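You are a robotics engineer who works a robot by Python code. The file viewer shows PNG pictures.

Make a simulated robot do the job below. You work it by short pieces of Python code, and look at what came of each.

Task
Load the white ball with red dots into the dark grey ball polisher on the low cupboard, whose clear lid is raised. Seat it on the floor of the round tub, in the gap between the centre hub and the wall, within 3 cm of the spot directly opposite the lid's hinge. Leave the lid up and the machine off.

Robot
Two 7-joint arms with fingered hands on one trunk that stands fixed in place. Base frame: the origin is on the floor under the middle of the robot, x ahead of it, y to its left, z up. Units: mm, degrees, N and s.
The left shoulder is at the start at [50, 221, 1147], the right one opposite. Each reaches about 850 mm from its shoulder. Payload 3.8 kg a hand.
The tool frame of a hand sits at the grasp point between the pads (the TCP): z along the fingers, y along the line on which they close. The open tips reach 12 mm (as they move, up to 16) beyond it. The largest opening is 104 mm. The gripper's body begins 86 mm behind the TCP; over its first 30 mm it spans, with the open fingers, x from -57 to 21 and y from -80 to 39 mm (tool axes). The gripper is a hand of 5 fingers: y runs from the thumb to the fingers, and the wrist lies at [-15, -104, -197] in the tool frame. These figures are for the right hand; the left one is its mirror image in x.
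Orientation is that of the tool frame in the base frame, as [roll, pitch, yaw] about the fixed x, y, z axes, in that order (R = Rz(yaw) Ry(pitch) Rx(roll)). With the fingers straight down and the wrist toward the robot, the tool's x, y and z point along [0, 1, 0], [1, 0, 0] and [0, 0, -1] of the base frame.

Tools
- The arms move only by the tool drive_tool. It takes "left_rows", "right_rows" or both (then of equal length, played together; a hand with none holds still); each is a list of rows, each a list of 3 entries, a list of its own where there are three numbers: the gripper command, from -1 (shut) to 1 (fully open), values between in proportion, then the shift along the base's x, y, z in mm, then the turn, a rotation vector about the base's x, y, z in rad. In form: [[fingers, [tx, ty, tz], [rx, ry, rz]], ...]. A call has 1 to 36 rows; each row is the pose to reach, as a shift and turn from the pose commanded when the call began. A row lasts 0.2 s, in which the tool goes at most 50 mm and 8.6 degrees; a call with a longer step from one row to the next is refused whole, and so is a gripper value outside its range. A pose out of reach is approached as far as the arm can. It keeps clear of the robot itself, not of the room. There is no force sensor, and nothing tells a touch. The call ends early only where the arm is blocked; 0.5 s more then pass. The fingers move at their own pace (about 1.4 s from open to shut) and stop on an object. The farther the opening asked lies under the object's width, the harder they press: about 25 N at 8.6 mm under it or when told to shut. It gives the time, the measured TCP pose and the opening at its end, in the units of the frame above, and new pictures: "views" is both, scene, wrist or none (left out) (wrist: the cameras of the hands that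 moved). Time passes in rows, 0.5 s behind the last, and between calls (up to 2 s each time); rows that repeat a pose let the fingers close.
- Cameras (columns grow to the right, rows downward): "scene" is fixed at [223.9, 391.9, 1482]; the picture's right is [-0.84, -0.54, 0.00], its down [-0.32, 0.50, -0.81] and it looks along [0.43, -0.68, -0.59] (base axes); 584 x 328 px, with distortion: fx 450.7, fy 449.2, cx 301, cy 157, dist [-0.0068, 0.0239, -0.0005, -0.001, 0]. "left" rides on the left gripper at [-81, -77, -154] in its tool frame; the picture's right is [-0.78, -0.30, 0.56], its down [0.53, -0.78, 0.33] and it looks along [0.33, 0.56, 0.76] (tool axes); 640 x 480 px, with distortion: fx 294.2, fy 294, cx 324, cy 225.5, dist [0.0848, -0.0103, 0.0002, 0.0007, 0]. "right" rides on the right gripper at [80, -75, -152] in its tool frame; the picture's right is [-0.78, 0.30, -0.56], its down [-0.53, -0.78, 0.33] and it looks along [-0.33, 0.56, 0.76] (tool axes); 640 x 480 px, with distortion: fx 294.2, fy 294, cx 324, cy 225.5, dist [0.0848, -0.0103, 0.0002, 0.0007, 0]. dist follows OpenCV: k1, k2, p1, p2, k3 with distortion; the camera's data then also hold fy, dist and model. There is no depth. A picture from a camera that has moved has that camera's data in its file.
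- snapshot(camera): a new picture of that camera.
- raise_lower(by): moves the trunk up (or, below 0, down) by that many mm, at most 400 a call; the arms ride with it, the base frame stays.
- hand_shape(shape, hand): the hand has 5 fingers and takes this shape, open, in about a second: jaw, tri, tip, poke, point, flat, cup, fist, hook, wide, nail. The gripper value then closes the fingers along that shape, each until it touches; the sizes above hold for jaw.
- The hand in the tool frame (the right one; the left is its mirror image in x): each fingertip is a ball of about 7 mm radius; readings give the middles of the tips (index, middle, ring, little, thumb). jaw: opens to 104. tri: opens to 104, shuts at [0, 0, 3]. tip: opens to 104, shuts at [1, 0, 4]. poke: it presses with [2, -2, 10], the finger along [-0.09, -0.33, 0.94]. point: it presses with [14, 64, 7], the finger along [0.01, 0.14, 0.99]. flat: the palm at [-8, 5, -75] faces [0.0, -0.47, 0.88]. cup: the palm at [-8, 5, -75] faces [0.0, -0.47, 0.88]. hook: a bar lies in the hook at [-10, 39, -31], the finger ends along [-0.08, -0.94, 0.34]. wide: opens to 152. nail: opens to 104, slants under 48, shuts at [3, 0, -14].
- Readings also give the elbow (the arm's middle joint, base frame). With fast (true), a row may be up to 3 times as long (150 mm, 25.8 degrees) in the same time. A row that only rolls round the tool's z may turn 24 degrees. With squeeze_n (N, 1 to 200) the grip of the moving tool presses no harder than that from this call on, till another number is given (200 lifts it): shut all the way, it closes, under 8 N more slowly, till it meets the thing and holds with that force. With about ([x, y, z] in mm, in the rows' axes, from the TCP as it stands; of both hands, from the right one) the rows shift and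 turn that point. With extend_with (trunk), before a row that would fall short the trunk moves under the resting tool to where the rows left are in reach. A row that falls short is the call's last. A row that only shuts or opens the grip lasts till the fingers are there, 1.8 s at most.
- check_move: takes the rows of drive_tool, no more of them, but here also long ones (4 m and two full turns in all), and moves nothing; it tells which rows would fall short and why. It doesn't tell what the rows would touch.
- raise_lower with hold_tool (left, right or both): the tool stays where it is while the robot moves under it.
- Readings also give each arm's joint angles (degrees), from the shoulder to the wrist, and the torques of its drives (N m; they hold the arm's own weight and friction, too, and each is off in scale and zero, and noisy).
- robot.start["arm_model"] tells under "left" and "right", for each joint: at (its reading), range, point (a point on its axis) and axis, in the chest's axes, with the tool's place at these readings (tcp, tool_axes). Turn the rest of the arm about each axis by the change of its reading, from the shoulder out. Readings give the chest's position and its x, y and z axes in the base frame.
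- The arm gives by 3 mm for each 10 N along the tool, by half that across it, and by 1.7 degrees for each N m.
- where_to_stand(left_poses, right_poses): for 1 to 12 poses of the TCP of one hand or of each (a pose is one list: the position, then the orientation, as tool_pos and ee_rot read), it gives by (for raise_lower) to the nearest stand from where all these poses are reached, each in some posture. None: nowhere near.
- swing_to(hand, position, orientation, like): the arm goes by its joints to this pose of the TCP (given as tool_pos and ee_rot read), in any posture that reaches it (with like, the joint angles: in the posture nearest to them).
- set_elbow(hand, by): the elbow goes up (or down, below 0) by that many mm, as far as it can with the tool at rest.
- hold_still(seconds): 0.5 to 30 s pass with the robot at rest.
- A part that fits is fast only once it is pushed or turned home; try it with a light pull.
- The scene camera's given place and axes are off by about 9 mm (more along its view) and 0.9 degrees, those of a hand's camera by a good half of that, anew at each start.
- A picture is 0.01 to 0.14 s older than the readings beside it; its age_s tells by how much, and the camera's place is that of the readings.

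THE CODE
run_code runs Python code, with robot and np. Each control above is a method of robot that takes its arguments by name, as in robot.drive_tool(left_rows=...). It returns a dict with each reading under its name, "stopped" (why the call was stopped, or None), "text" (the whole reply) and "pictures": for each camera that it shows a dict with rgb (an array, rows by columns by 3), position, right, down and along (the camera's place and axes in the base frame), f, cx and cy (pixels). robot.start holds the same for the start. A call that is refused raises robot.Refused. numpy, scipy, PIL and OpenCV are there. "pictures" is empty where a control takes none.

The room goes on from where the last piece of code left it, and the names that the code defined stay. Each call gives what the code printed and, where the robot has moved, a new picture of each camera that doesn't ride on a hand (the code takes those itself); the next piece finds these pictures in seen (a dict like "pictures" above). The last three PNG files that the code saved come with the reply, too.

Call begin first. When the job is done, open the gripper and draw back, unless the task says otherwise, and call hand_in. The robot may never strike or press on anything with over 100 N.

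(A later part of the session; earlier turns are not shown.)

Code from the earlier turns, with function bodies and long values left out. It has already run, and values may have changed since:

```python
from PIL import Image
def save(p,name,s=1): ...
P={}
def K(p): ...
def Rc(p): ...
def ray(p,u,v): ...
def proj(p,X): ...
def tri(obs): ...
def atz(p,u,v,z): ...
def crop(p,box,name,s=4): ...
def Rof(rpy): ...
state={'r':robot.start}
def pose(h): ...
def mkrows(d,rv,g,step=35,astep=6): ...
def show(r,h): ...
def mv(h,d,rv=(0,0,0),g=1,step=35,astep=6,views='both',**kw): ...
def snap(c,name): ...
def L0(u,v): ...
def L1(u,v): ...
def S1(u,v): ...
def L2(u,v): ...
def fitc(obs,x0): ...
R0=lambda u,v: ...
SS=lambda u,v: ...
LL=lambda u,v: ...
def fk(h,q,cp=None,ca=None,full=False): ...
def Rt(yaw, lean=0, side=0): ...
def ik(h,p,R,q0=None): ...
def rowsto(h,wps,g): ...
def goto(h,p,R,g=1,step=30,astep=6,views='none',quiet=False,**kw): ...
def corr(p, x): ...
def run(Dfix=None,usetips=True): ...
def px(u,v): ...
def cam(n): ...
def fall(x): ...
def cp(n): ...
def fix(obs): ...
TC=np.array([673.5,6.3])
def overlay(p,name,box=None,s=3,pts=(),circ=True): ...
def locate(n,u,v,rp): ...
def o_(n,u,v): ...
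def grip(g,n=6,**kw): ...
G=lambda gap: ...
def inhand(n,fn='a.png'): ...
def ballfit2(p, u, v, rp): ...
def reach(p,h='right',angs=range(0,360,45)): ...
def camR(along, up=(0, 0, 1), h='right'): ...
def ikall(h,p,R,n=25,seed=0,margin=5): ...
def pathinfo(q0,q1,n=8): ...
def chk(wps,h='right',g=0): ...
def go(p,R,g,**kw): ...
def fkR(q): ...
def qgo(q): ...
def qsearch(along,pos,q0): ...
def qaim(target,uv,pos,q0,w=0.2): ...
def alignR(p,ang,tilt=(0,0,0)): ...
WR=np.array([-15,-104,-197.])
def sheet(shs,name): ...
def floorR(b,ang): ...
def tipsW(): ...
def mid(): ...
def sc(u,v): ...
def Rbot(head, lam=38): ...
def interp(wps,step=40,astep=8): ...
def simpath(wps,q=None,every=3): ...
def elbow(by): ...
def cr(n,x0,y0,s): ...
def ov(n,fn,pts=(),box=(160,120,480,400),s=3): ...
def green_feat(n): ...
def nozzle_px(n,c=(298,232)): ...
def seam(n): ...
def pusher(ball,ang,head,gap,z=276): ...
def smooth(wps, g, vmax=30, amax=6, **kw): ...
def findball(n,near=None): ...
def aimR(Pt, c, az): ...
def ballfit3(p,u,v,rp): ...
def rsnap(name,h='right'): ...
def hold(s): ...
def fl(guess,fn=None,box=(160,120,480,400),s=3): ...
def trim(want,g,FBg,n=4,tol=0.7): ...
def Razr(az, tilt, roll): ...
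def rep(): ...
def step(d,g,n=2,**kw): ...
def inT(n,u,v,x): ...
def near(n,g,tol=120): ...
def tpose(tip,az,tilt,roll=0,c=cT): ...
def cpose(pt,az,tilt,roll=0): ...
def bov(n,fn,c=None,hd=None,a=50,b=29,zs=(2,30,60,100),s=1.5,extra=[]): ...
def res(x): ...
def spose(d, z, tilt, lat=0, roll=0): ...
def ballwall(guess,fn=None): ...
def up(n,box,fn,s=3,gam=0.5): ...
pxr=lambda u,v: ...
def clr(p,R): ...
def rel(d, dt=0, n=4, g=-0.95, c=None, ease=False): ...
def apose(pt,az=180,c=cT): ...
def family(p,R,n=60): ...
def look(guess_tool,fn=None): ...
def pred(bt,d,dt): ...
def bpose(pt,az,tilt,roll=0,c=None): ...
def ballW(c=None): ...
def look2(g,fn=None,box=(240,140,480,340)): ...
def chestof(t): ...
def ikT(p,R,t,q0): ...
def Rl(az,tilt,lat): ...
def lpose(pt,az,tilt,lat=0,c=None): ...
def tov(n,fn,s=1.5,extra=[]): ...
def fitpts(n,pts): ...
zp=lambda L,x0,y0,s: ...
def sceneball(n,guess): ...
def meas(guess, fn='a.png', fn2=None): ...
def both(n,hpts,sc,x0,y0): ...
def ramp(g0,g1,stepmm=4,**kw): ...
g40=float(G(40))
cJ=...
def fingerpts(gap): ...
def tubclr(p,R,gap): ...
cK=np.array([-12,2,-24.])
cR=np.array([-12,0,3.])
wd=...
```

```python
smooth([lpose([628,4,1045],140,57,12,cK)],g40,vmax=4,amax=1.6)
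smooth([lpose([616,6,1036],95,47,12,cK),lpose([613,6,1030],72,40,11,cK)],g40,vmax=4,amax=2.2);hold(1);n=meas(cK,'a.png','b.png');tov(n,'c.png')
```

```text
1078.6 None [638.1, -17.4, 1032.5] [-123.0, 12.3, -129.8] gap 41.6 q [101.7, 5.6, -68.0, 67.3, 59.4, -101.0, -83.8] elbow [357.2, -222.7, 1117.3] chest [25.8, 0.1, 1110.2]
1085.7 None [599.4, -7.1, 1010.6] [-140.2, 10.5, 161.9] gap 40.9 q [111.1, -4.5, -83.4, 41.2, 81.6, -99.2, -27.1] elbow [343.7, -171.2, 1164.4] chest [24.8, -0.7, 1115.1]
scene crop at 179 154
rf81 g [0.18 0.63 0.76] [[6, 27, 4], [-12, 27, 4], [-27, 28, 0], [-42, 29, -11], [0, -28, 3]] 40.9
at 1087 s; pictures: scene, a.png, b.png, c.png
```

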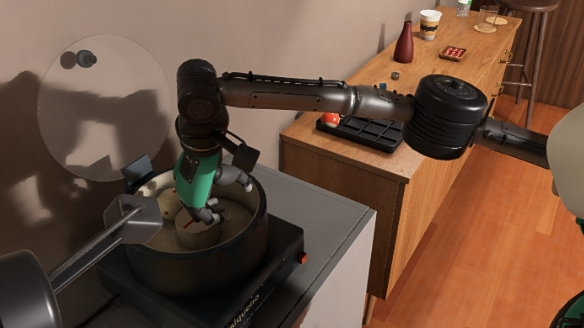

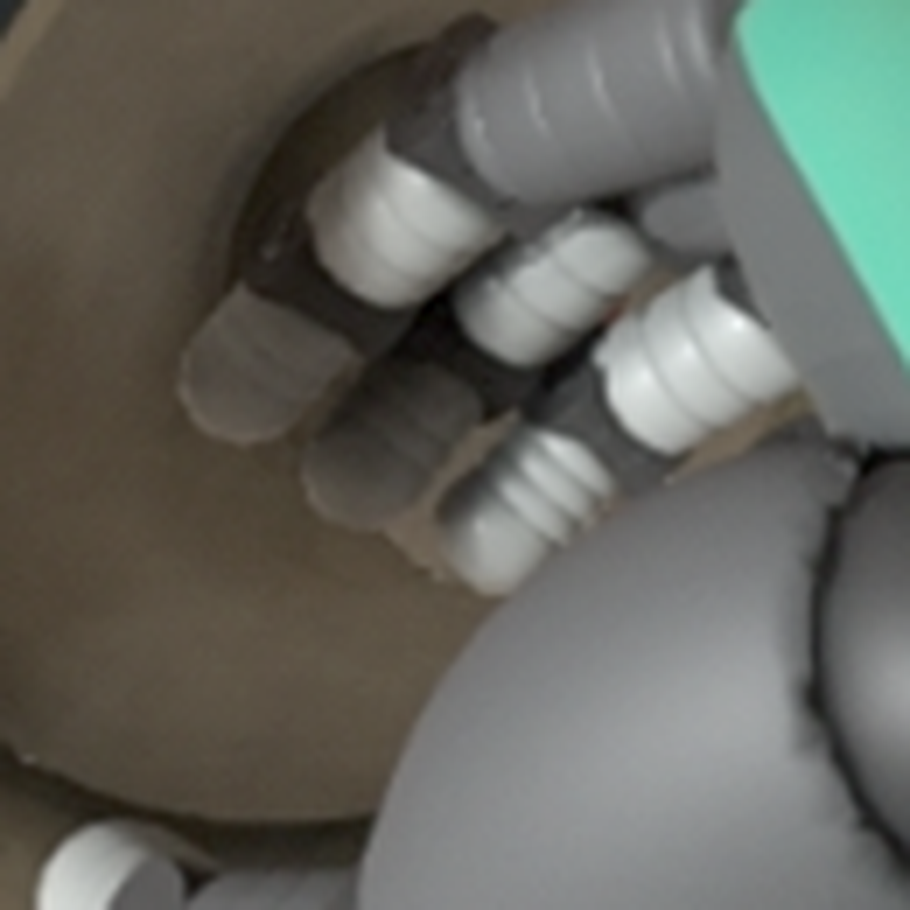

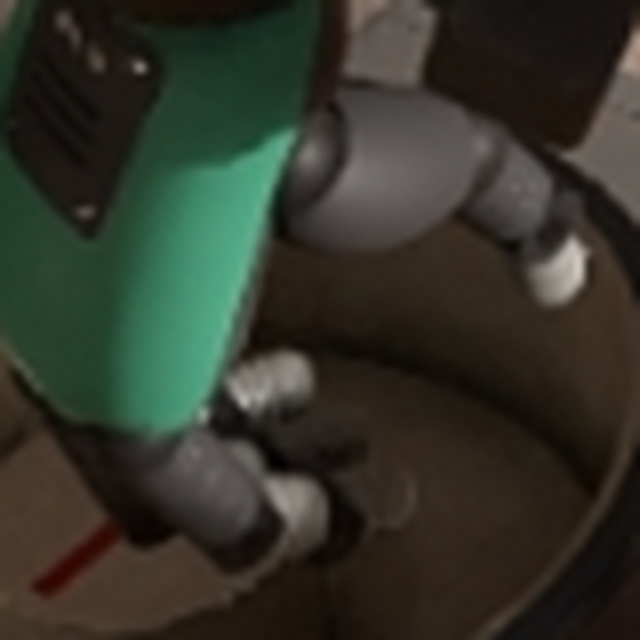

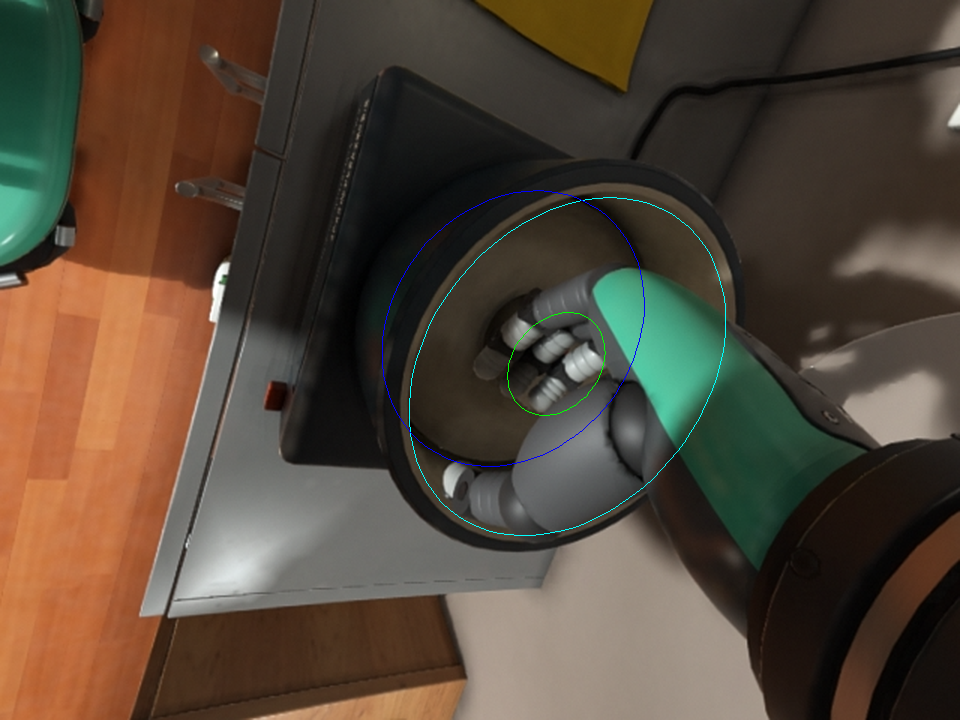

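```python
smooth([lpose([560,-20,1075],130,50,5,cK),lpose([540,-40,1085],175,60,0,cK)],g40,vmax=10,amax=5);hold(1)
rsnap('rt1');snap('scene','st1');tov('rt1','a.png');Image.fromarray(np.asarray(P['st1']['rgb']).astype(np.uint8)).crop((100,130,320,300)).resize((880,680),Image.LANCZOS).save('b.png')
```

```text
1092.0 None [561.1, -53.2, 1077.3] [-120.0, 0.4, -95.0] gap 40.9 q [119.0, 26.9, -84.0, 97.3, 85.5, -95.7, -105.4] elbow [323.2, -326.1, 1189.1] chest [25.8, -0.3, 1110.5]
at 1093 s; pictures: scene, a.png, b.png
```

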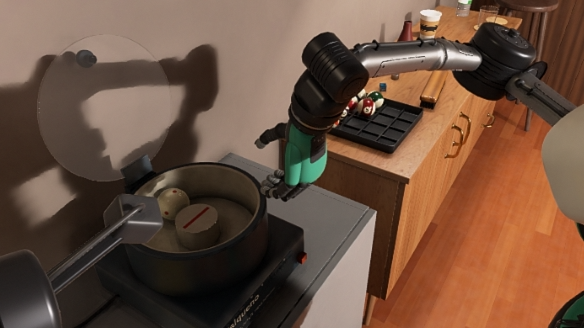

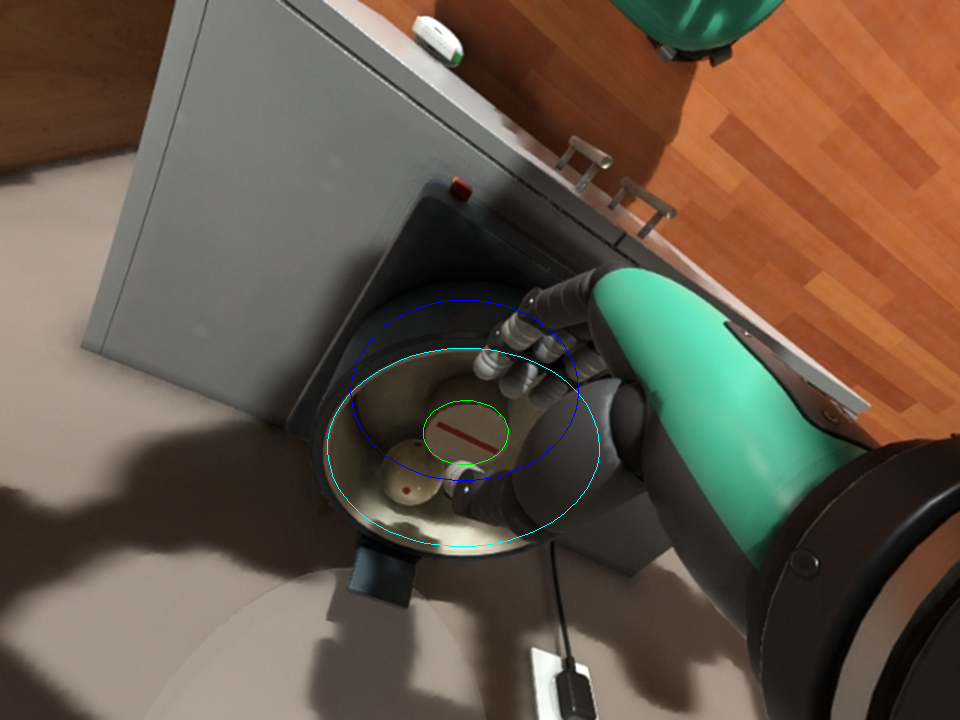

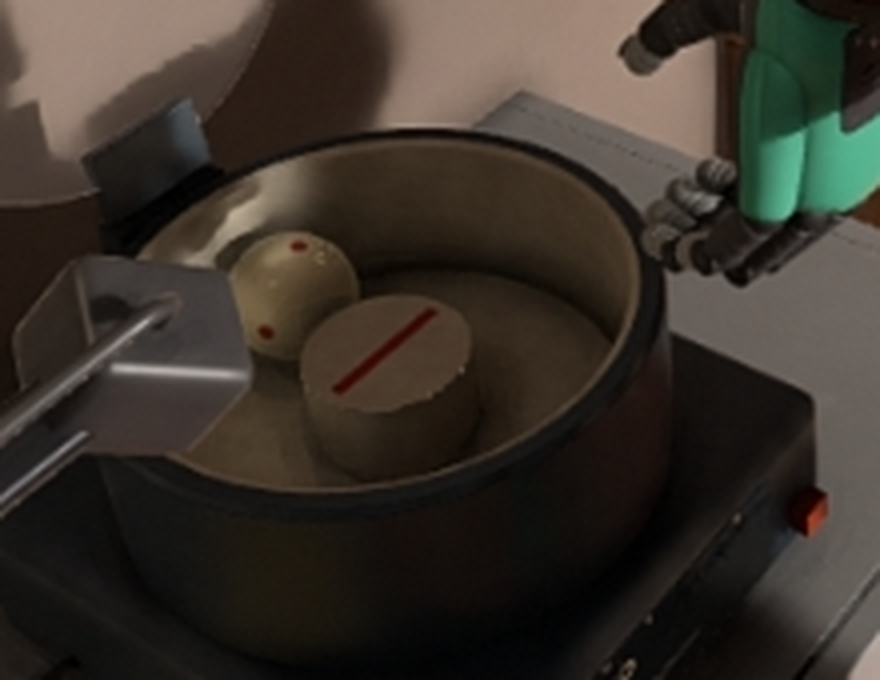

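```python
Y=tri([o_('rt1',414,471),(cp('st1'),*zp([(294,296)],100,130,4)[0])]);print(Y,atz(*o_('rt1',414,471),938.6),atz(cp('st1'),*zp([(294,296)],100,130,4)[0],938.6))
r=robot.hand_shape(shape='point',hand='right');state['r']=r;rep()
rsnap('rt2');save(P['rt2'],'a.png',1.5);snap('scene','st2');Image.fromarray(np.asarray(P['st2']['rgb']).astype(np.uint8)).crop((220,90,360,230)).resize((840,840),Image.LANCZOS).save('b.png')
```

```text
(array([741.11936348,  -4.40461581, 943.3517917 ]), [1.7, 1.7]) [748.22894787  -1.80234189 938.6       ] [743.34369471  -6.93385855 938.6       ]
tcp [561.1, -53.1, 1077.3] tipz [1021.7 1111.3 1113.9 1117.7 1062.4] tips [[15, 65, -1], [-10, -7, -55], [-25, -10, -56], [-38, -11, -61], [18, 33, -27]] T [13.93, 0.95, 8.17, -1.87, -0.49, 0.1, -0.01] q4 97.2
at 1095 s; pictures: scene, a.png, b.png
```

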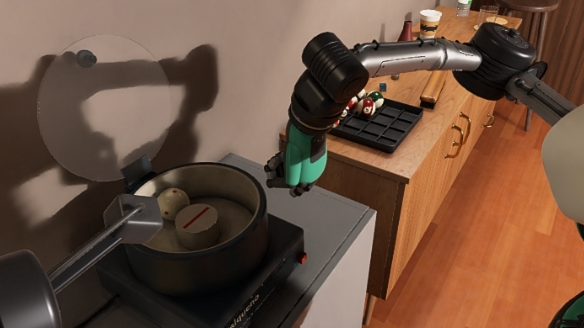

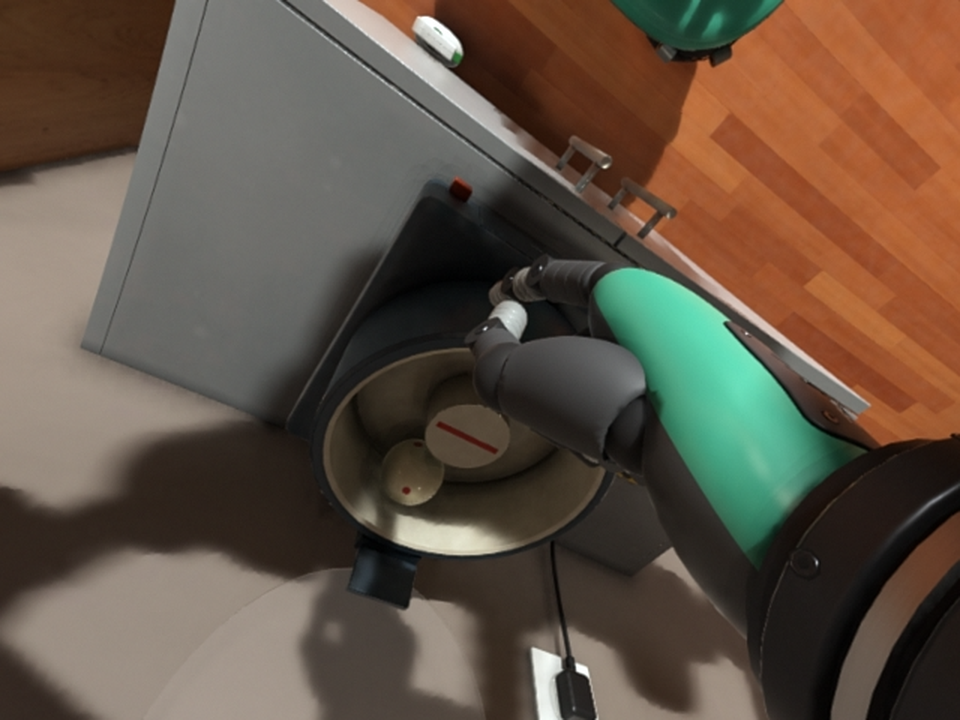

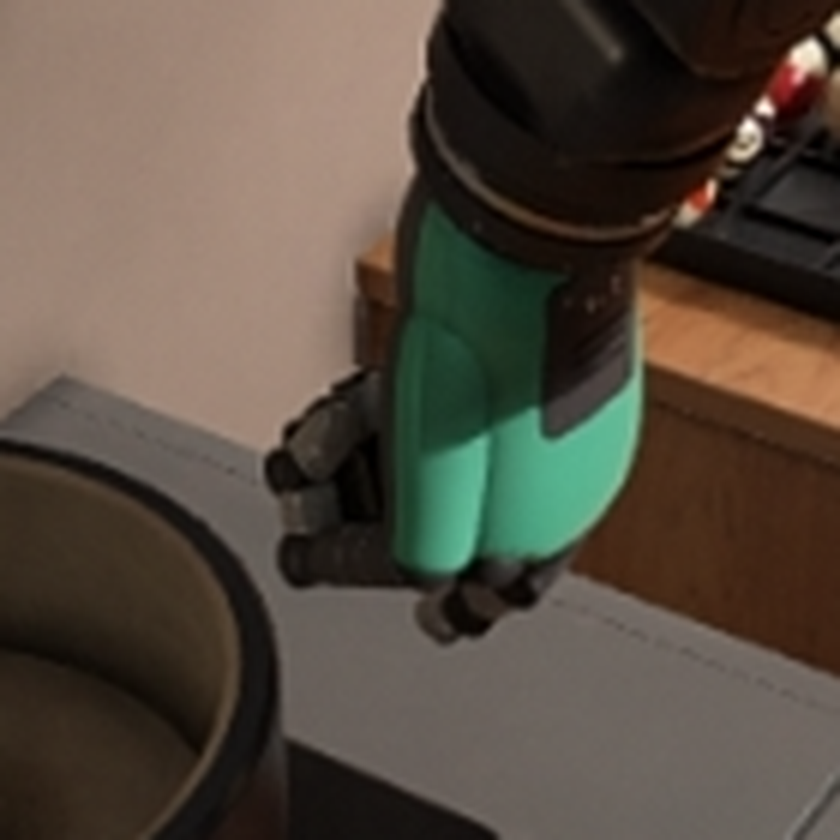

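```python
cP=np.array([15,65,-1.])
PP=np.array([(15,65,-1),(14,62,-21),(13.5,60,-32),(13,57,-44),(11,48,-63),(9,38,-82),(18,33,-27),(18,12,-23),(18,-15,-55),(-10,22,-33),(-26,20,-36),(-42,16,-44),(-10,36,-80),(-28,34,-82),(-45,28,-86),(10,15,-120),(-45,10,-120)],float)
PR=np.array([7,8,9,9.5,10,11,8,11,15,10,10,10,11,11,11,14,14.])
def pclr(p,R):
    W=p+R.apply(PP);r=np.linalg.norm(W[:,:2]-TC[:2],axis=1);z=W[:,2]
    dw=np.where(z<983,103.5-r,np.hypot(np.clip(103.5-r,0,None),z-983))-PR
    dh=np.where(z<953,r-35.5,np.hypot(np.clip(r-35.5,0,None),z-953))-PR
    return min(dw.min(),dh.min())
def circ(th,r=70,z=952): return np.array([TC[0]+r*np.cos(np.radians(th)),TC[1]+r*np.sin(np.radians(th)),z])
def ballgap(p,R,thb):
    W=p+R.apply(PP);d=np.linalg.norm(W-circ(thb,70,938.6),axis=1)-PR-28.6;return d
shp=fk('right',state['r']['right_joint angles'],full=True)[2][1];print(shp,state['r']['trunk travel left (down, up)'])
for th in (30,0,-30,-60,-90,-120,-148):
    out=[]
    for az in range(120,241,15):
        for tilt in range(35,80,5):
            p,R=lpose(circ(th),az,tilt,0,cP);wd_=np.linalg.norm(p+R.apply(WR)-shp);c=pclr(p,R);d=ballgap(p,R,th-28)
            if wd_<608 and c>7 and d[1:].min()>d[0]-3: out.append((az,tilt,round(wd_),round(c),round(d[0]),round(d[1:].min())))
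    print(th,len(out),out[:: max(1,len(out)//10)])
```

```text
[  64.90675213 -221.29997923 1103.10651065] [-185.0, 271.0]
30 3 [(180, 75, 603, 9, 1, 12), (195, 70, 603, 8, 1, 9), (225, 70, 596, 7, 1, 2)]
0 2 [(195, 70, 597, 7, 1, 2), (210, 70, 591, 9, 1, -2)]
-30 1 [(180, 70, 591, 9, 1, -2)]
-60 1 [(225, 55, 603, 12, 1, -2)]
-90 4 [(180, 50, 606, 21, 1, -1), (195, 50, 597, 14, 1, 0), (195, 55, 574, 12, 1, -2), (210, 50, 590, 8, 1, 1)]
-120 8 [(150, 50, 602, 21, 1, -1), (165, 45, 607, 16, 1, 1), (165, 50, 589, 14, 1, 0), (165, 55, 570, 12, 1, -2), (180, 45, 598, 11, 1, 3), (180, 50, 577, 8, 1, 1), (210, 40, 604, 7, 1, 7), (240, 35, 606, 8, 1, 11)]
-148 8 [(135, 50, 601, 15, 1, 0), (135, 55, 593, 13, 1, -2), (150, 45, 602, 12, 1, 2), (150, 50, 588, 9, 1, 1), (165, 45, 593, 7, 1, 4), (180, 40, 605, 7, 1, 7), (225, 35, 602, 8, 1, 13), (240, 35, 592, 9, 1, 14)]
at 1095 s; pictures: none, as the robot has not moved
```

```python
arc=[lpose(circ(th,69,953),az,tl,0,cP) for th,az,tl in ((28,192,71),(15,191,71),(2,190,71),(-11,188,70),(-24,185,69))]
up_=lpose(circ(28,66,1030),192,71,0,cP)
for p,R in arc: print(round(pclr(p,R),1),round(np.linalg.norm(p+R.apply(WR)-shp)))
print(ballgap(*arc[0],-9).round())
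print(chk([up_]+arc,g=1))
smooth([lpose([640,10,1040],185,68,0,cP),up_],1,vmax=14,amax=3);smooth([lpose(circ(28,69,985),192,71,0,cP)],1,vmax=8);hold(0.5)
print(tipsW()[0]);rsnap('rt3');tov('rt3','a.png',extra=[circ(-9,70,938.6)])
```

```text
8.0 601
7.0 601
7.0 598
8.1 597
10.0 594
[ 11.  17.  23.  31.  49.  67.  32.  43.  74.  58.  72.  89.  76.  90. 106. 104. 133.]
True
1099.0 None [749.2, 56.1, 1088.3] [-108.9, -0.1, -78.0] gap 96.0 q [113.7, -7.8, -83.6, 33.4, 76.1, -73.7, -149.3] elbow [339.5, -152.0, 1173.8] chest [23.8, 0.8, 1112.8]
1101.1 None [754.2, 58.3, 1046.5] [-108.8, -0.1, -78.0] gap 96.0 q [109.6, -6.0, -84.8, 37.3, 73.5, -70.7, -146.5] elbow [345.1, -161.7, 1153.4] chest [23.7, 1.0, 1112.8]
[735.76915033  40.72058496 987.6219188 ]
at 1102 s; pictures: scene, a.png
```

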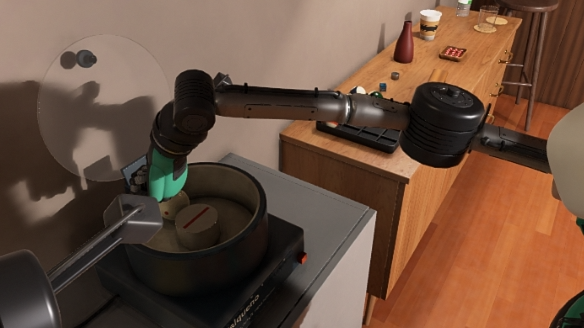

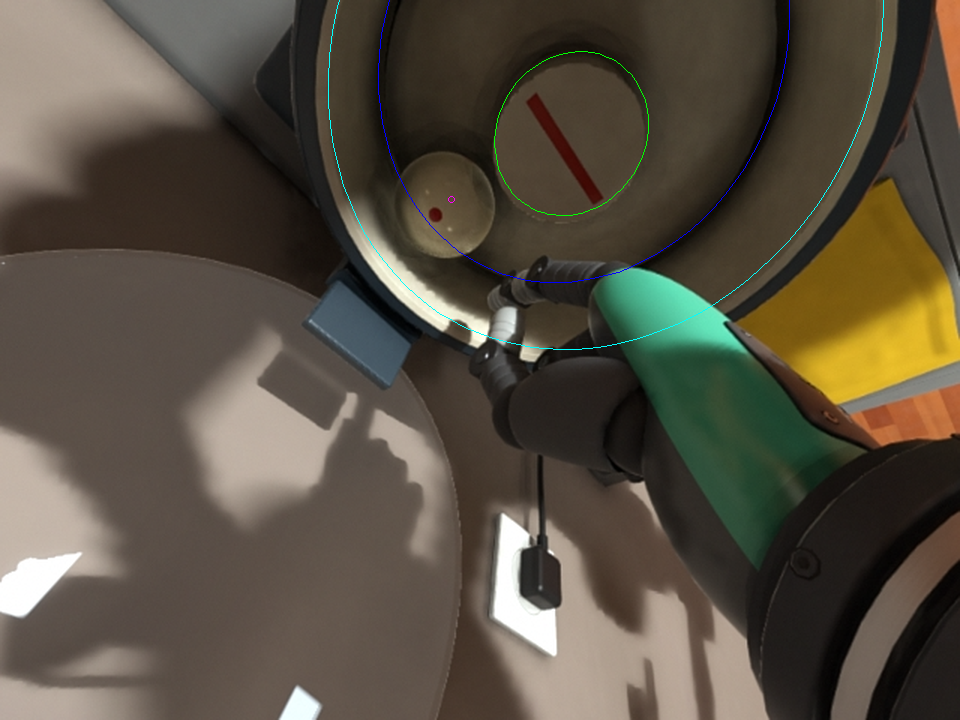

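```python
arc=[lpose(circ(th,69.5,954.5),az,tl,0,cP) for th,az,tl in ((28,192,71),(15,191,71),(2,190,71),(-11,188,70),(-24,185,69))]
smooth([arc[0]],1,vmax=5);hold(0.5);rep()
smooth(arc[1:],1,vmax=11,amax=3);hold(3);rep()
smooth([lpose(circ(-24,62,1010),185,69,0,cP)],1,vmax=12);hold(0.5)
rsnap('rt4');snap('scene','st4');tov('rt4','a.png')
```

```text
1104.0 None [753.5, 57.4, 1014.7] [-109.3, 0.1, -77.9] gap 96.0 q [108.2, -4.8, -88.7, 39.6, 75.4, -68.0, -144.5] elbow [350.8, -168.4, 1142.6] chest [25.8, 0.5, 1113.3]
tcp [753.5, 57.5, 1014.6] tipz [ 955.8 1040.6 1045.3 1046.7  993.8] tips [[14, 63, -1], [-10, -7, -58], [-24, -10, -63], [-37, -11, -67], [18, 31, -26]] T [18.16, 1.47, 5.27, -0.59, -0.44, 0.42, 0.04] q4 39.6
1106.7 None [760.7, -4.6, 1014.6] [-110.6, -0.2, -85.2] gap 96.0 q [108.3, 2.3, -88.7, 45.3, 73.4, -71.3, -139.1] elbow [352.9, -201.2, 1145.6] chest [25.9, 0.3, 1113.3]
tcp [760.7, -4.5, 1014.7] tipz [ 956.2 1041.9 1046.5 1048.   994.8] tips [[14, 63, 0], [-10, -7, -58], [-24, -10, -63], [-37, -11, -67], [18, 31, -26]] T [18.43, 1.2, 5.73, -0.73, -0.5, 0.38, 0.02] q4 45.3
1111.8 None [753.4, -1.1, 1070.6] [-111.4, 0.0, -84.9] gap 96.0 q [112.8, 0.6, -85.0, 42.0, 75.4, -76.8, -142.7] elbow [347.3, -198.0, 1168.2] chest [25.8, 0.4, 1113.3]
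at 1112 s; pictures: scene, a.png
```

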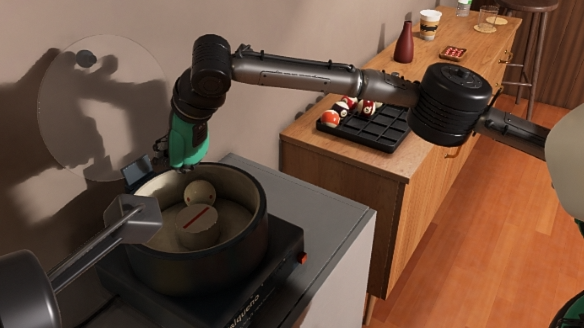

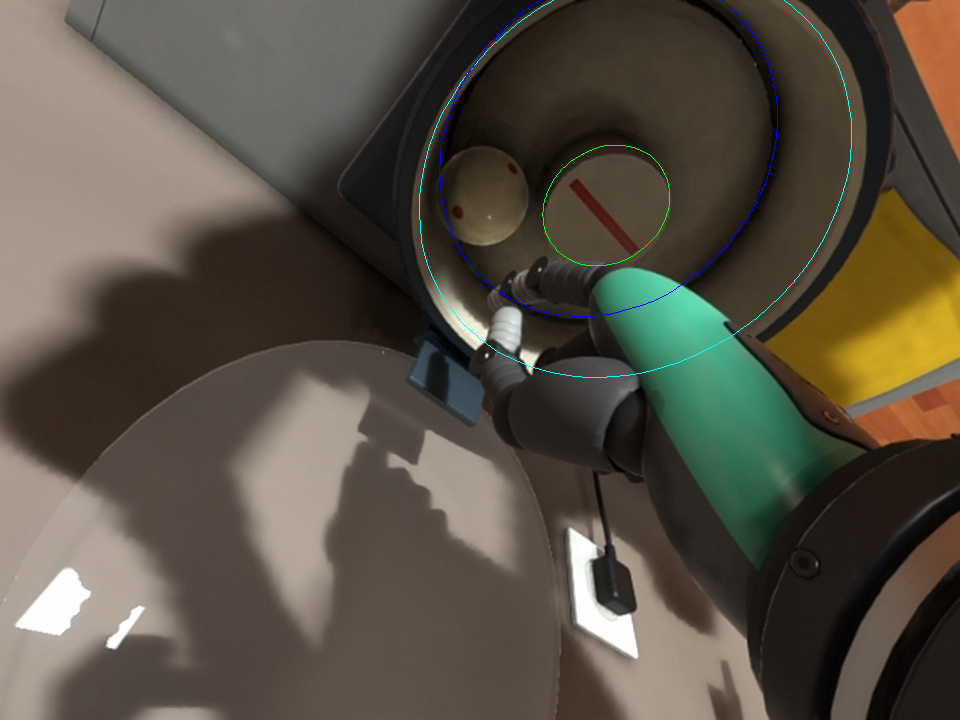

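```python
def ang(X): return np.degrees(np.arctan2(X[1]-TC[1],X[0]-TC[0])),np.hypot(X[0]-TC[0],X[1]-TC[1])
X=atz(*o_('rt4',483,196),938.6);print(X,ang(X))
def contact(p,R,th):
    # first ball angle (ahead of the tip) that is free, and the contact normal
    Pf=np.vstack([PP[i]+(PP[i+1]-PP[i])*t for i in range(5) for t in (0,.33,.67)]+[PP[5:]]);Rf=np.r_[[PR[i]+(PR[i+1]-PR[i])*t for i in range(5) for t in (0,.33,.67)],PR[5:]]
    W=p+R.apply(Pf)
    for lag in np.arange(70,0,-0.5):
        c=circ(th-lag,72,938.6);d=np.linalg.norm(W-c,axis=1)-Rf-28.6
        if d.min()<0:
            nrm=c-W[d.argmin()];nrm/=np.linalg.norm(nrm);tg=np.array([np.sin(np.radians(th-lag)),-np.cos(np.radians(th-lag)),0])
            return lag,round(nrm@tg,2),round(nrm[2],2)
plan=[(-20,185,69),(-35,195,65),(-50,205,60),(-65,208,56),(-80,203,53),(-95,195,50),(-110,185,48),(-125,175,47),(-140,168,46),(-150,165,46)]
for th,az,tl in plan:
    p,R=lpose(circ(th,68,951),az,tl,0,cP);print(th,az,tl,'clr',round(pclr(p,R),1),'reach',round(np.linalg.norm(p+R.apply(WR)-shp)),contact(p,R,th))
print(chk([lpose(circ(th,68,951),az,tl,0,cP) for th,az,tl in plan],g=1))
```

```text
[722.40808099 -46.53380309 938.6       ] (np.float64(-47.20966797328691), np.float64(71.99591054769974))
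-20 185 69 clr 7.2 reach 597 (np.float64(28.5), np.float64(0.65), np.float64(-0.53))
-35 195 65 clr 14.9 reach 592 (np.float64(34.0), np.float64(0.5), np.float64(-0.7))
-50 205 60 clr 23.1 reach 594 (np.float64(36.0), np.float64(0.52), np.float64(-0.8))
-65 208 56 clr 19.5 reach 594 (np.float64(33.0), np.float64(0.6), np.float64(-0.78))
-80 203 53 clr 15.7 reach 591 (np.float64(31.0), np.float64(0.66), np.float64(-0.74))
-95 195 50 clr 13.8 reach 592 (np.float64(29.5), np.float64(0.76), np.float64(-0.63))
-110 185 48 clr 12.8 reach 592 (np.float64(29.0), np.float64(0.76), np.float64(-0.63))
-125 175 47 clr 11.6 reach 591 (np.float64(28.5), np.float64(0.76), np.float64(-0.63))
-140 168 46 clr 9.6 reach 592 (np.float64(28.0), np.float64(0.84), np.float64(-0.49))
-150 165 46 clr 7.7 reach 591 (np.float64(27.5), np.float64(0.84), np.float64(-0.5))
True
at 1112 s; pictures: scene
```

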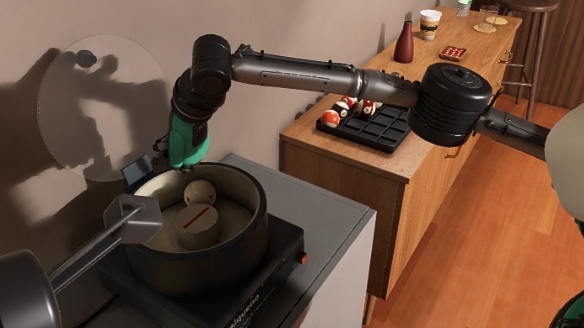

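```python
plan=[(-10,190,68,954),(-22,190,65,951),(-35,193,61,948),(-50,200,56,946),(-65,200,52,945),(-80,197,49,945),(-95,190,46,945),(-110,183,44,945),(-125,175,43,945),(-140,168,43,946),(-152,165,43,947)]
W2=[lpose(circ(th,68,zz),az,tl,0,cP) for th,az,tl,zz in plan]
for (th,az,tl,zz),(p,R) in zip(plan,W2): print(th,az,tl,'clr',round(pclr(p,R),1),'reach',round(np.linalg.norm(p+R.apply(WR)-shp)),*contact(p,R,th))
print(chk(W2,g=1));simpath(W2,every=2)
```

```text
-10 190 68 clr 9.8 reach 603 26.5 0.74 -0.52
-22 190 65 clr 10.3 reach 607 29.0 0.65 -0.55
-35 193 61 clr 13.9 reach 610 34.5 0.54 -0.65
-50 200 56 clr 20.7 reach 613 38.5 0.54 -0.77
-65 200 52 clr 23.3 reach 614 37.0 0.65 -0.72
-80 197 49 clr 19.5 reach 611 34.5 0.72 -0.67
-95 190 46 clr 17.2 reach 612 33.0 0.77 -0.61
-110 183 44 clr 15.0 reach 609 31.5 0.85 -0.48
-125 175 43 clr 13.1 reach 606 31.0 0.85 -0.49
-140 168 43 clr 10.8 reach 602 30.0 0.84 -0.51
-152 165 43 clr 8.4 reach 601 29.0 0.89 -0.39
True
[ 762.    1. 1009.] [ 107   -1  -85   37   77  -73 -150] 0.0 elbow [ 354. -186. 1140.] wrist [ 628.   -8. 1184.] cam [ 671.  -96. 1137.]
[ 752.  -15. 1002.] [ 107    0  -83   34   81  -79 -162] 0.0 elbow [ 355. -191. 1141.] wrist [ 640.  -34. 1191.] cam [ 688. -119. 1142.]
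[735. -27. 996.] [ 108    0  -82   31   84  -85 -168] 0.0 elbow [ 354. -191. 1146.] wrist [ 646.  -49. 1203.] cam [ 694. -133. 1151.]
[710. -39. 991.] [ 108    0  -83   33   85  -92 -157] 0.0 elbow [ 354. -191. 1146.] wrist [ 641.  -39. 1201.] cam [ 668. -130. 1147.]
[690. -39. 989.] [ 108    0  -83   37   85  -95 -143] 0.0 elbow [ 354. -191. 1146.] wrist [ 629.  -19. 1202.] cam [ 638. -114. 1148.]
[672. -33. 990.] [ 108    1  -83   41   85  -97 -128] 0.0 elbow [ 355. -196. 1146.] wrist [ 620.  -10. 1203.] cam [ 608. -105. 1150.]
[664. -24. 991.] [ 108    0  -83   42   85  -97 -123] 0.0 elbow [ 354. -191. 1146.] wrist [ 613.    5. 1202.] cam [ 596.  -89. 1149.]
at 1112 s; pictures: scene
```

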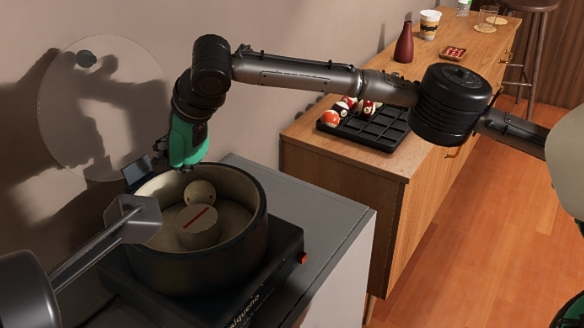

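```python
plan=[(-10,188,69,954),(-22,188,66,951),(-35,190,62,948),(-50,192,58,946),(-65,192,54,945),(-80,190,50,945),(-95,185,47,945),(-110,180,45,945),(-125,174,43,945),(-140,168,43,946),(-152,165,43,947)]
W2=[lpose(circ(th,68,zz),az,tl,0,cP) for th,az,tl,zz in plan]
print([round(pclr(p,R)) for p,R in W2],chk(W2,g=1))
smooth([lpose(circ(-10,66,990),188,69,0,cP),W2[0]],1,vmax=7);hold(0.5)
smooth(W2[1:4],1,vmax=4,amax=1.2);hold(1);rep();print(tipsW()[0]);rsnap('rt5');tov('rt5','a.png')
```

```text
[9, 9, 13, 18, 22, 22, 19, 16, 13, 11, 8] True
1115.2 None [761.7, 11.3, 1014.3] [-111.2, 0.2, -82.3] gap 96.0 q [109.5, 0.4, -89.5, 42.8, 76.8, -70.4, -142.9] elbow [354.5, -193.9, 1145.9] chest [26.2, 0.3, 1110.2]
1118.9 None [748.2, -22.9, 1001.0] [-121.8, -0.2, -78.0] gap 96.0 q [109.0, 1.5, -86.0, 37.3, 82.6, -79.4, -155.7] elbow [355.9, -198.8, 1144.2] chest [26.4, 0.3, 1110.2]
tcp [748.3, -22.9, 1001.1] tipz [ 948.1 1037.8 1043.1 1045.2  988.5] tips [[14, 63, 0], [-10, -7, -58], [-24, -10, -63], [-37, -11, -67], [18, 31, -26]] T [18.55, 1.23, 5.06, -0.12, -0.29, 0.26, 0.0] q4 37.3
[718.47913126 -43.68079408 948.12439821]
at 1120 s; pictures: scene, a.png
```

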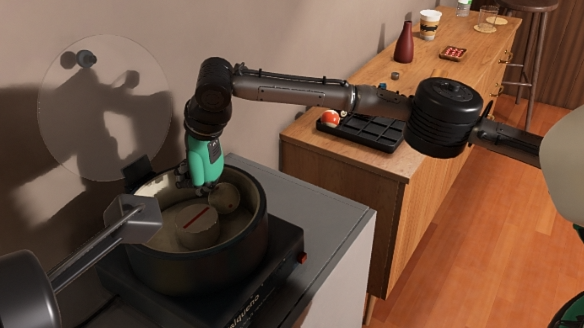

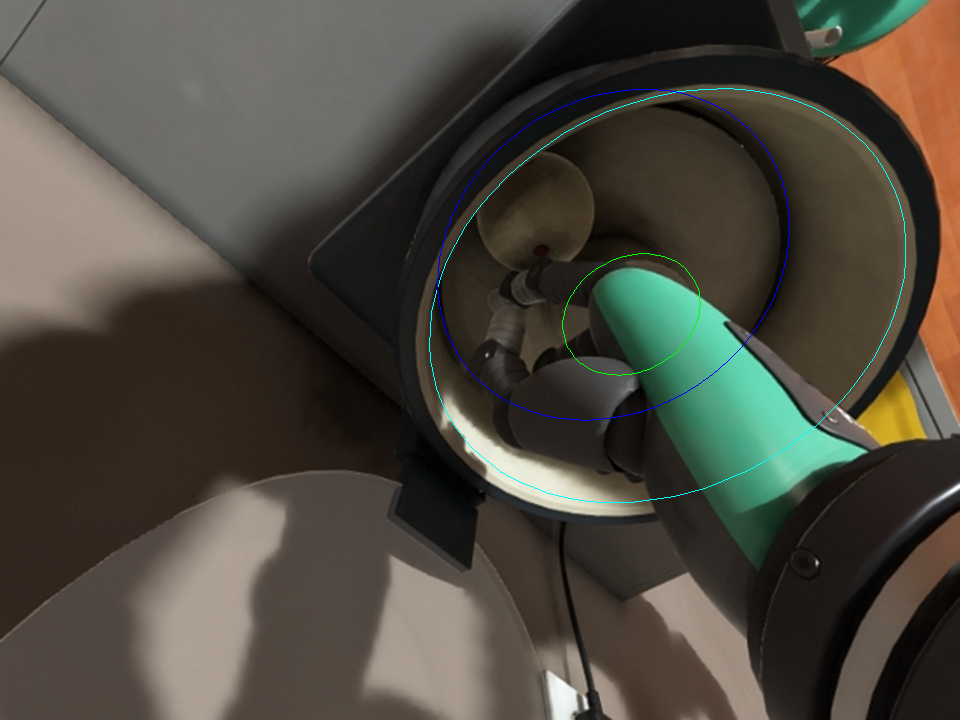

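```python
X=atz(*o_('rt5',536,210),938.6);print(X,ang(X))
smooth(W2[4:7],1,vmax=4,amax=1.2);hold(0.5);rep();rsnap('rt6');tov('rt6','a.png')
if abs(state['r']['right_joint torques'][0]-18)<3:
    smooth(W2[7:9],1,vmax=4,amax=1.2);hold(1);rep();print(tipsW()[0]);rsnap('rt7');tov('rt7','b.png')
```

```text
[679.29209103 -67.4052579  938.6       ] (np.float64(-85.50667403010925), np.float64(73.93249191780109))
1123.5 None [710.9, -43.4, 991.5] [-132.8, 0.2, -84.4] gap 96.0 q [109.4, 1.1, -84.5, 35.8, 85.3, -91.1, -150.7] elbow [356.0, -196.2, 1145.1] chest [26.4, 0.2, 1110.2]
tcp [710.9, -43.4, 991.4] tipz [ 945.7 1036.1 1042.  1044.7  986.3] tips [[14, 63, 0], [-10, -7, -58], [-24, -10, -63], [-37, -11, -67], [18, 31, -26]] T [18.43, 0.88, 4.77, -0.27, -0.2, 0.08, 0.0] q4 35.8
1127.3 None [684.0, -38.5, 989.3] [-137.0, -0.3, -96.2] gap 96.0 q [109.6, -0.7, -85.7, 36.0, 87.4, -95.4, -137.0] elbow [351.4, -190.2, 1152.1] chest [26.3, 0.2, 1111.2]
tcp [684.1, -38.5, 989.2] tipz [ 946.9 1036.5 1042.3 1045.1  987.3] tips [[14, 63, 0], [-10, -7, -58], [-24, -10, -63], [-37, -11, -67], [18, 31, -26]] T [18.14, 1.37, 4.81, -0.26, -0.19, 0.02, 0.02] q4 36.0
[636.63738676 -47.64937339 946.87826432]
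at 1128 s; pictures: scene, a.png, b.png
```

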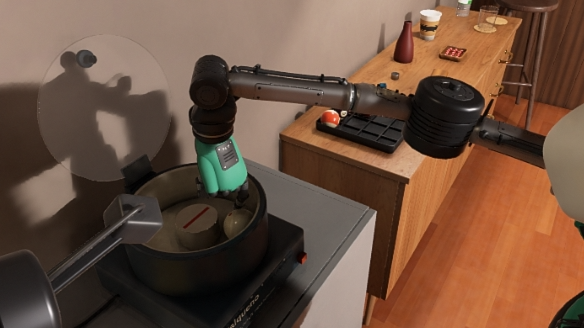

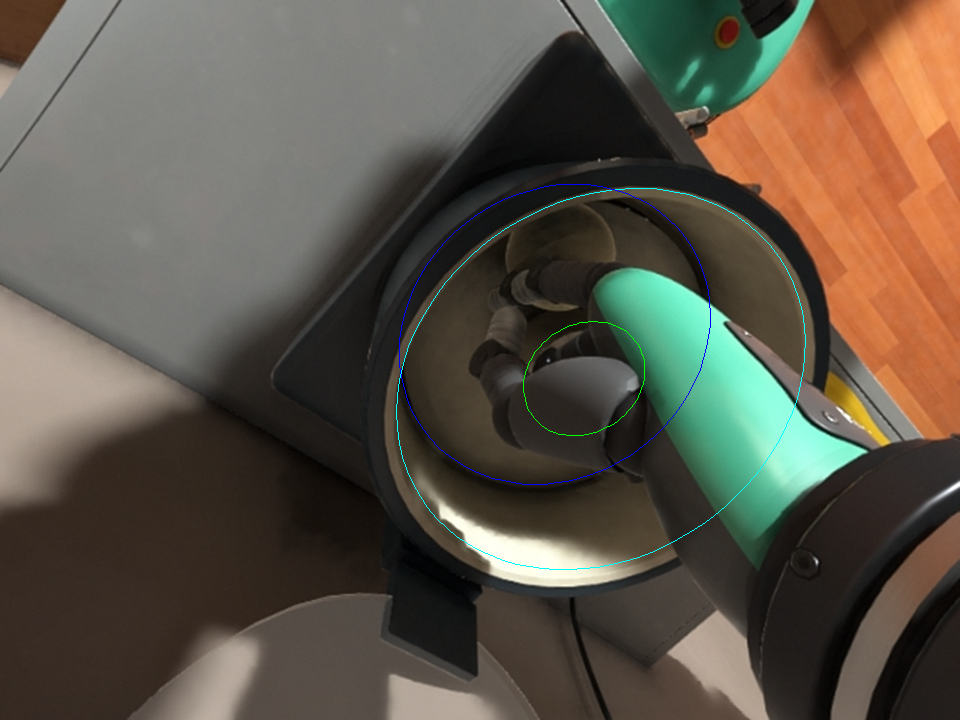

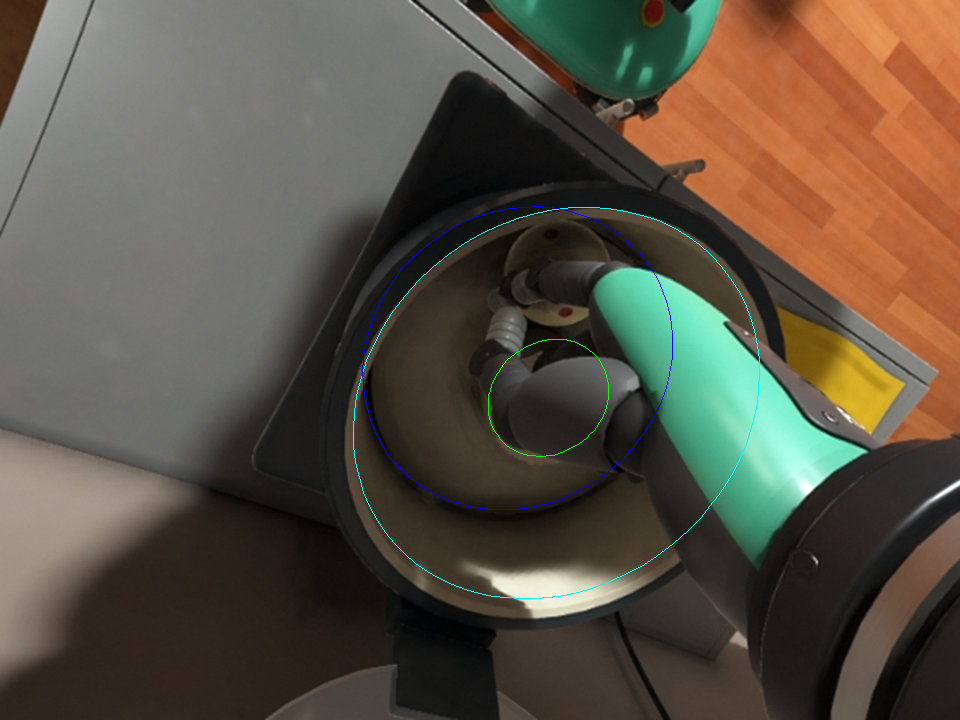

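```python
X=atz(*o_('rt7',557,274),938.6);print(X,ang(X))
a_now=ang(X)[0];th_end=-125+(-180-a_now)+1;print(th_end)
assert -156<th_end<-140
smooth([lpose(circ((th_end-125)/2,67,945.5),169,43,0,cP),lpose(circ(th_end,67,946.5),165,43,0,cP)],1,vmax=3,amax=1);hold(1.5);rep()
smooth([lpose(circ(th_end+8,64,950),165,43,0,cP),lpose(circ(th_end+12,62,1020),168,48,0,cP)],1,vmax=7)
smooth([lpose([690,20,1060],170,62,0,cP)],1,vmax=12,amax=3);hold(1);rsnap('rt8');tov('rt8','a.png',extra=[[604,6.3,938.6]])
snap('scene','st8')
```

```text
[611.79265279 -23.47813697 938.6       ] (np.float64(-154.23942067295638), np.float64(68.51667053020711))
-149.76057932704362
1131.1 None [665.9, -27.0, 991.2] [-137.0, 0.0, -104.8] gap 96.0 q [109.6, -0.4, -85.1, 40.8, 87.0, -96.4, -124.1] elbow [351.8, -192.7, 1148.6] chest [26.4, 0.3, 1111.2]
tcp [666.1, -27.2, 991.1] tipz [ 948.7 1038.4 1044.3 1047.2  989.1] tips [[14, 63, 0], [-10, -7, -58], [-24, -10, -63], [-37, -11, -67], [18, 31, -26]] T [17.91, 1.21, 5.2, -0.26, -0.17, -0.02, 0.0] q4 40.8
1136.1 None [674.1, -29.3, 1067.2] [-132.1, 0.5, -102.0] gap 96.0 q [116.0, -1.8, -82.2, 37.4, 85.0, -99.2, -129.1] elbow [346.0, -183.3, 1182.9] chest [26.4, -0.0, 1111.2]
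right hand would fall short: row 1 (row 1: the arm is stretched; short by 47.0 mm and 7.0 degrees; no clear posture reaches the last pose from here; it does with the tool turned by [-5.0, -30.0, 0.0] degrees about the base axes; with extend_with the robot looks for a place from which the rows are in reach)
Traceback (most recent call last):
  File "code205", line 6, in <module>
    smooth([lpose([690,20,1060],170,62,0,cP)],1,vmax=12,amax=3);hold(1);rsnap('rt8');tov('rt8','a.png',extra=[[604,6.3,938.6]])
    ~~~~~~^^^^^^^^^^^^^^^^^^^^^^^^^^^^^^^^^^^^^^^^^^^^^^^^^^^^^
  File "code73", line 5, in smooth
    if not chk(wps,g=g): raise RuntimeError('not in reach')
                         ^^^^^^^^^^^^^^^^^^^^^^^^^^^^^^^^^^
RuntimeError: not in reach
at 1136 s; pictures: scene
```

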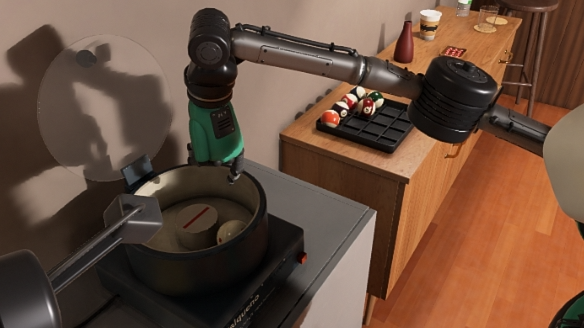

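```python
smooth([lpose([670,45,1030],185,66,0,cP)],1,vmax=12,amax=3);hold(1);rsnap('rt8');tov('rt8','a.png',extra=[[604,6.3,938.6]]);snap('scene','st8')
Image.fromarray(np.asarray(P['st8']['rgb']).astype(np.uint8)).crop((100,130,320,300)).resize((880,680),Image.LANCZOS).save('b.png')
```

```text
1138.9 None [695.9, 62.1, 1089.0] [-114.0, -0.1, -85.3] gap 96.0 q [117.4, -4.2, -86.2, 47.1, 79.0, -83.1, -133.0] elbow [344.1, -172.2, 1184.3] chest [26.4, 0.5, 1110.2]
at 1140 s; pictures: scene, a.png, b.png
```

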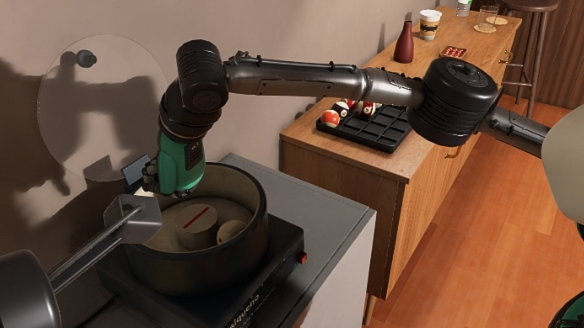

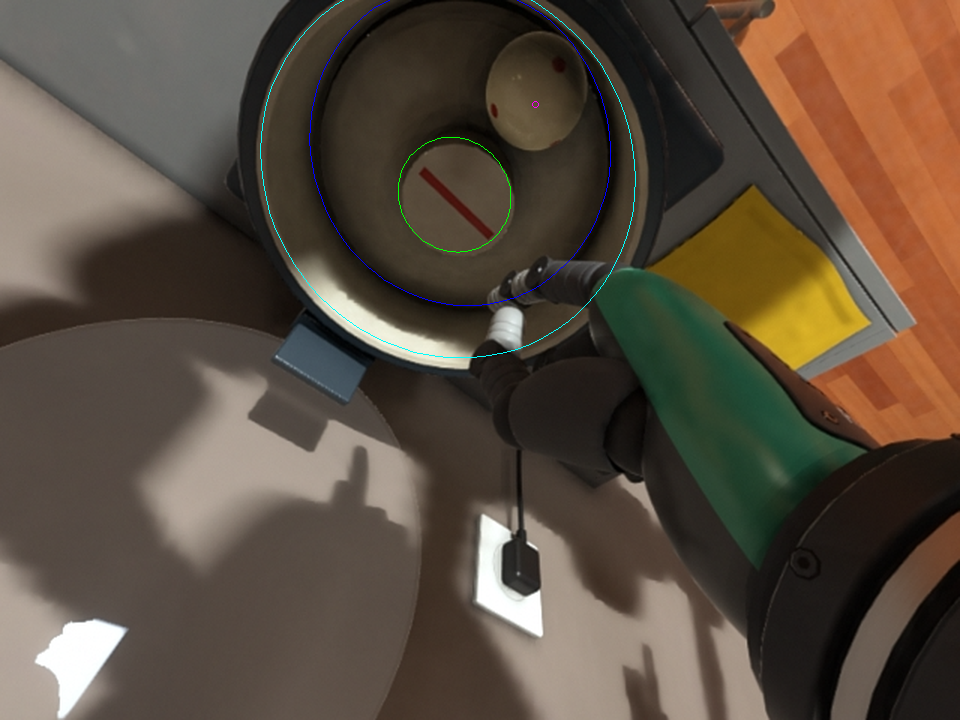

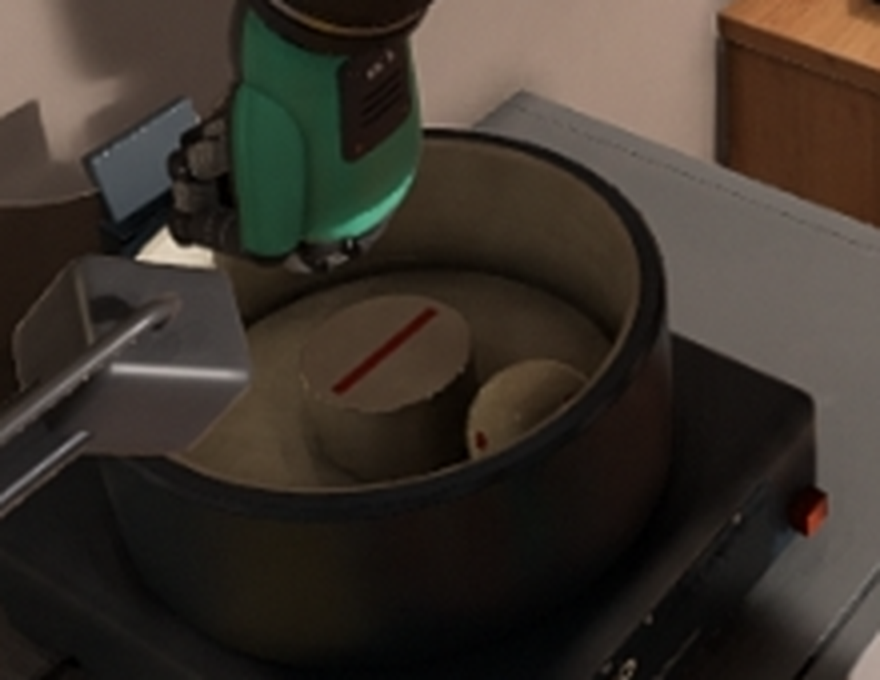

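```python
H1=tri([o_('rt8',273,360),o_('rt4',407,378),o_('rt3',303,323),o_('rt1',349,593)]);H2=tri([o_('rt8',345,403),o_('rt4',473,425),o_('rt3',388,387),o_('rt1',408,606)]);print(H1,H2)
zH=(H1[0][2]+H2[0][2])/2
Hm=(atz(*o_('rt8',273,360),zH)+atz(*o_('rt8',345,403),zH))/2;hub=atz(*o_('rt8',457,198),953)
X,d=fitpts('rt8',[px(u,v) for u,v in [(486,100),(495,58),(520,35),(545,31),(572,42),(587,85),(578,120),(555,144),(528,150),(498,135)]]);Xf=cp('rt8')['position']+d*(938.6-cp('rt8')['position'][2])/d[2]
u_=(hub-Hm)[:2];u_/=np.linalg.norm(u_);T=hub[:2]+u_*69.5
print('hinge',Hm.round(1),'hub',hub.round(1),'target',T.round(1),'ball size',X.round(1),'ball on floor',Xf.round(1),'off',(Xf[:2]-T).round(1))
Xs,ds=fitpts('st8',zp([(467,428),(478,390),(510,365),(545,360),(575,370),(472,455)],100,130,4));o=cp('st8')['position'];print(Xs,o+ds*(938.6-o[2])/ds[2],atz(cp('st8'),*zp([(386,353)],100,130,4)[0],953))
```

```text
(array([ 806.59720406,  -17.11680595, 1021.19714948]), [1.8, 1.4, 1.6, 1.6]) (array([ 809.51994378,   37.33514488, 1016.61705117]), [0.8, 0.9, 0.4, 0.5])
hinge [ 806.8   10.1 1018.9] hub [671.8   7.2 953. ] target [602.3   5.7] ball size [600.5   2.1 941.3] ball on floor [600.6   2.5 938.6] off [-1.7 -3.3]
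[612.69931552 -13.19663689 921.96306856] [601.25537189  -1.4004067  938.6       ] [671.28773043   8.77978199 953.        ]
at 1140 s; pictures: none, as the robot has not moved
```

```python
smooth([bpose([640,0,1120],180,80),bpose([620,-100,1110],180,88)],1,vmax=14,amax=3)
r=robot.raise_lower(by=200,hold_tool='right');state['r']=r;print(r['stopped'],r['right_joint angles'],r['trunk travel left (down, up)'])
w=[bpose([520,-340,1010],180,84),bpose([410,-410,900],180,78),bpose([385,-390,720],180,70)]
smooth(w,1,vmax=22,amax=3)
```

```text
1143.3 None [663.2, -105.9, 1119.9] [-92.2, 0.0, -90.1] gap 96.0 q [119.8, 36.5, -92.0, 100.0, 60.3, -74.8, -111.8] elbow [303.8, -372.5, 1184.7] chest [25.4, 0.6, 1112.2]
None [94.3, 30.5, -107.7, 89.9, 40.0, -55.9, -97.1] [-385.0, 71.0]
1153.9 None [430.9, -396.7, 716.9] [-109.4, 0.0, -90.1] gap 96.0 q [46.3, 54.7, -111.9, 72.8, -19.5, -18.5, -59.0] elbow [144.1, -446.9, 1171.8] chest [-25.6, -0.1, 1317.1]
at 1154 s; pictures: scene
```

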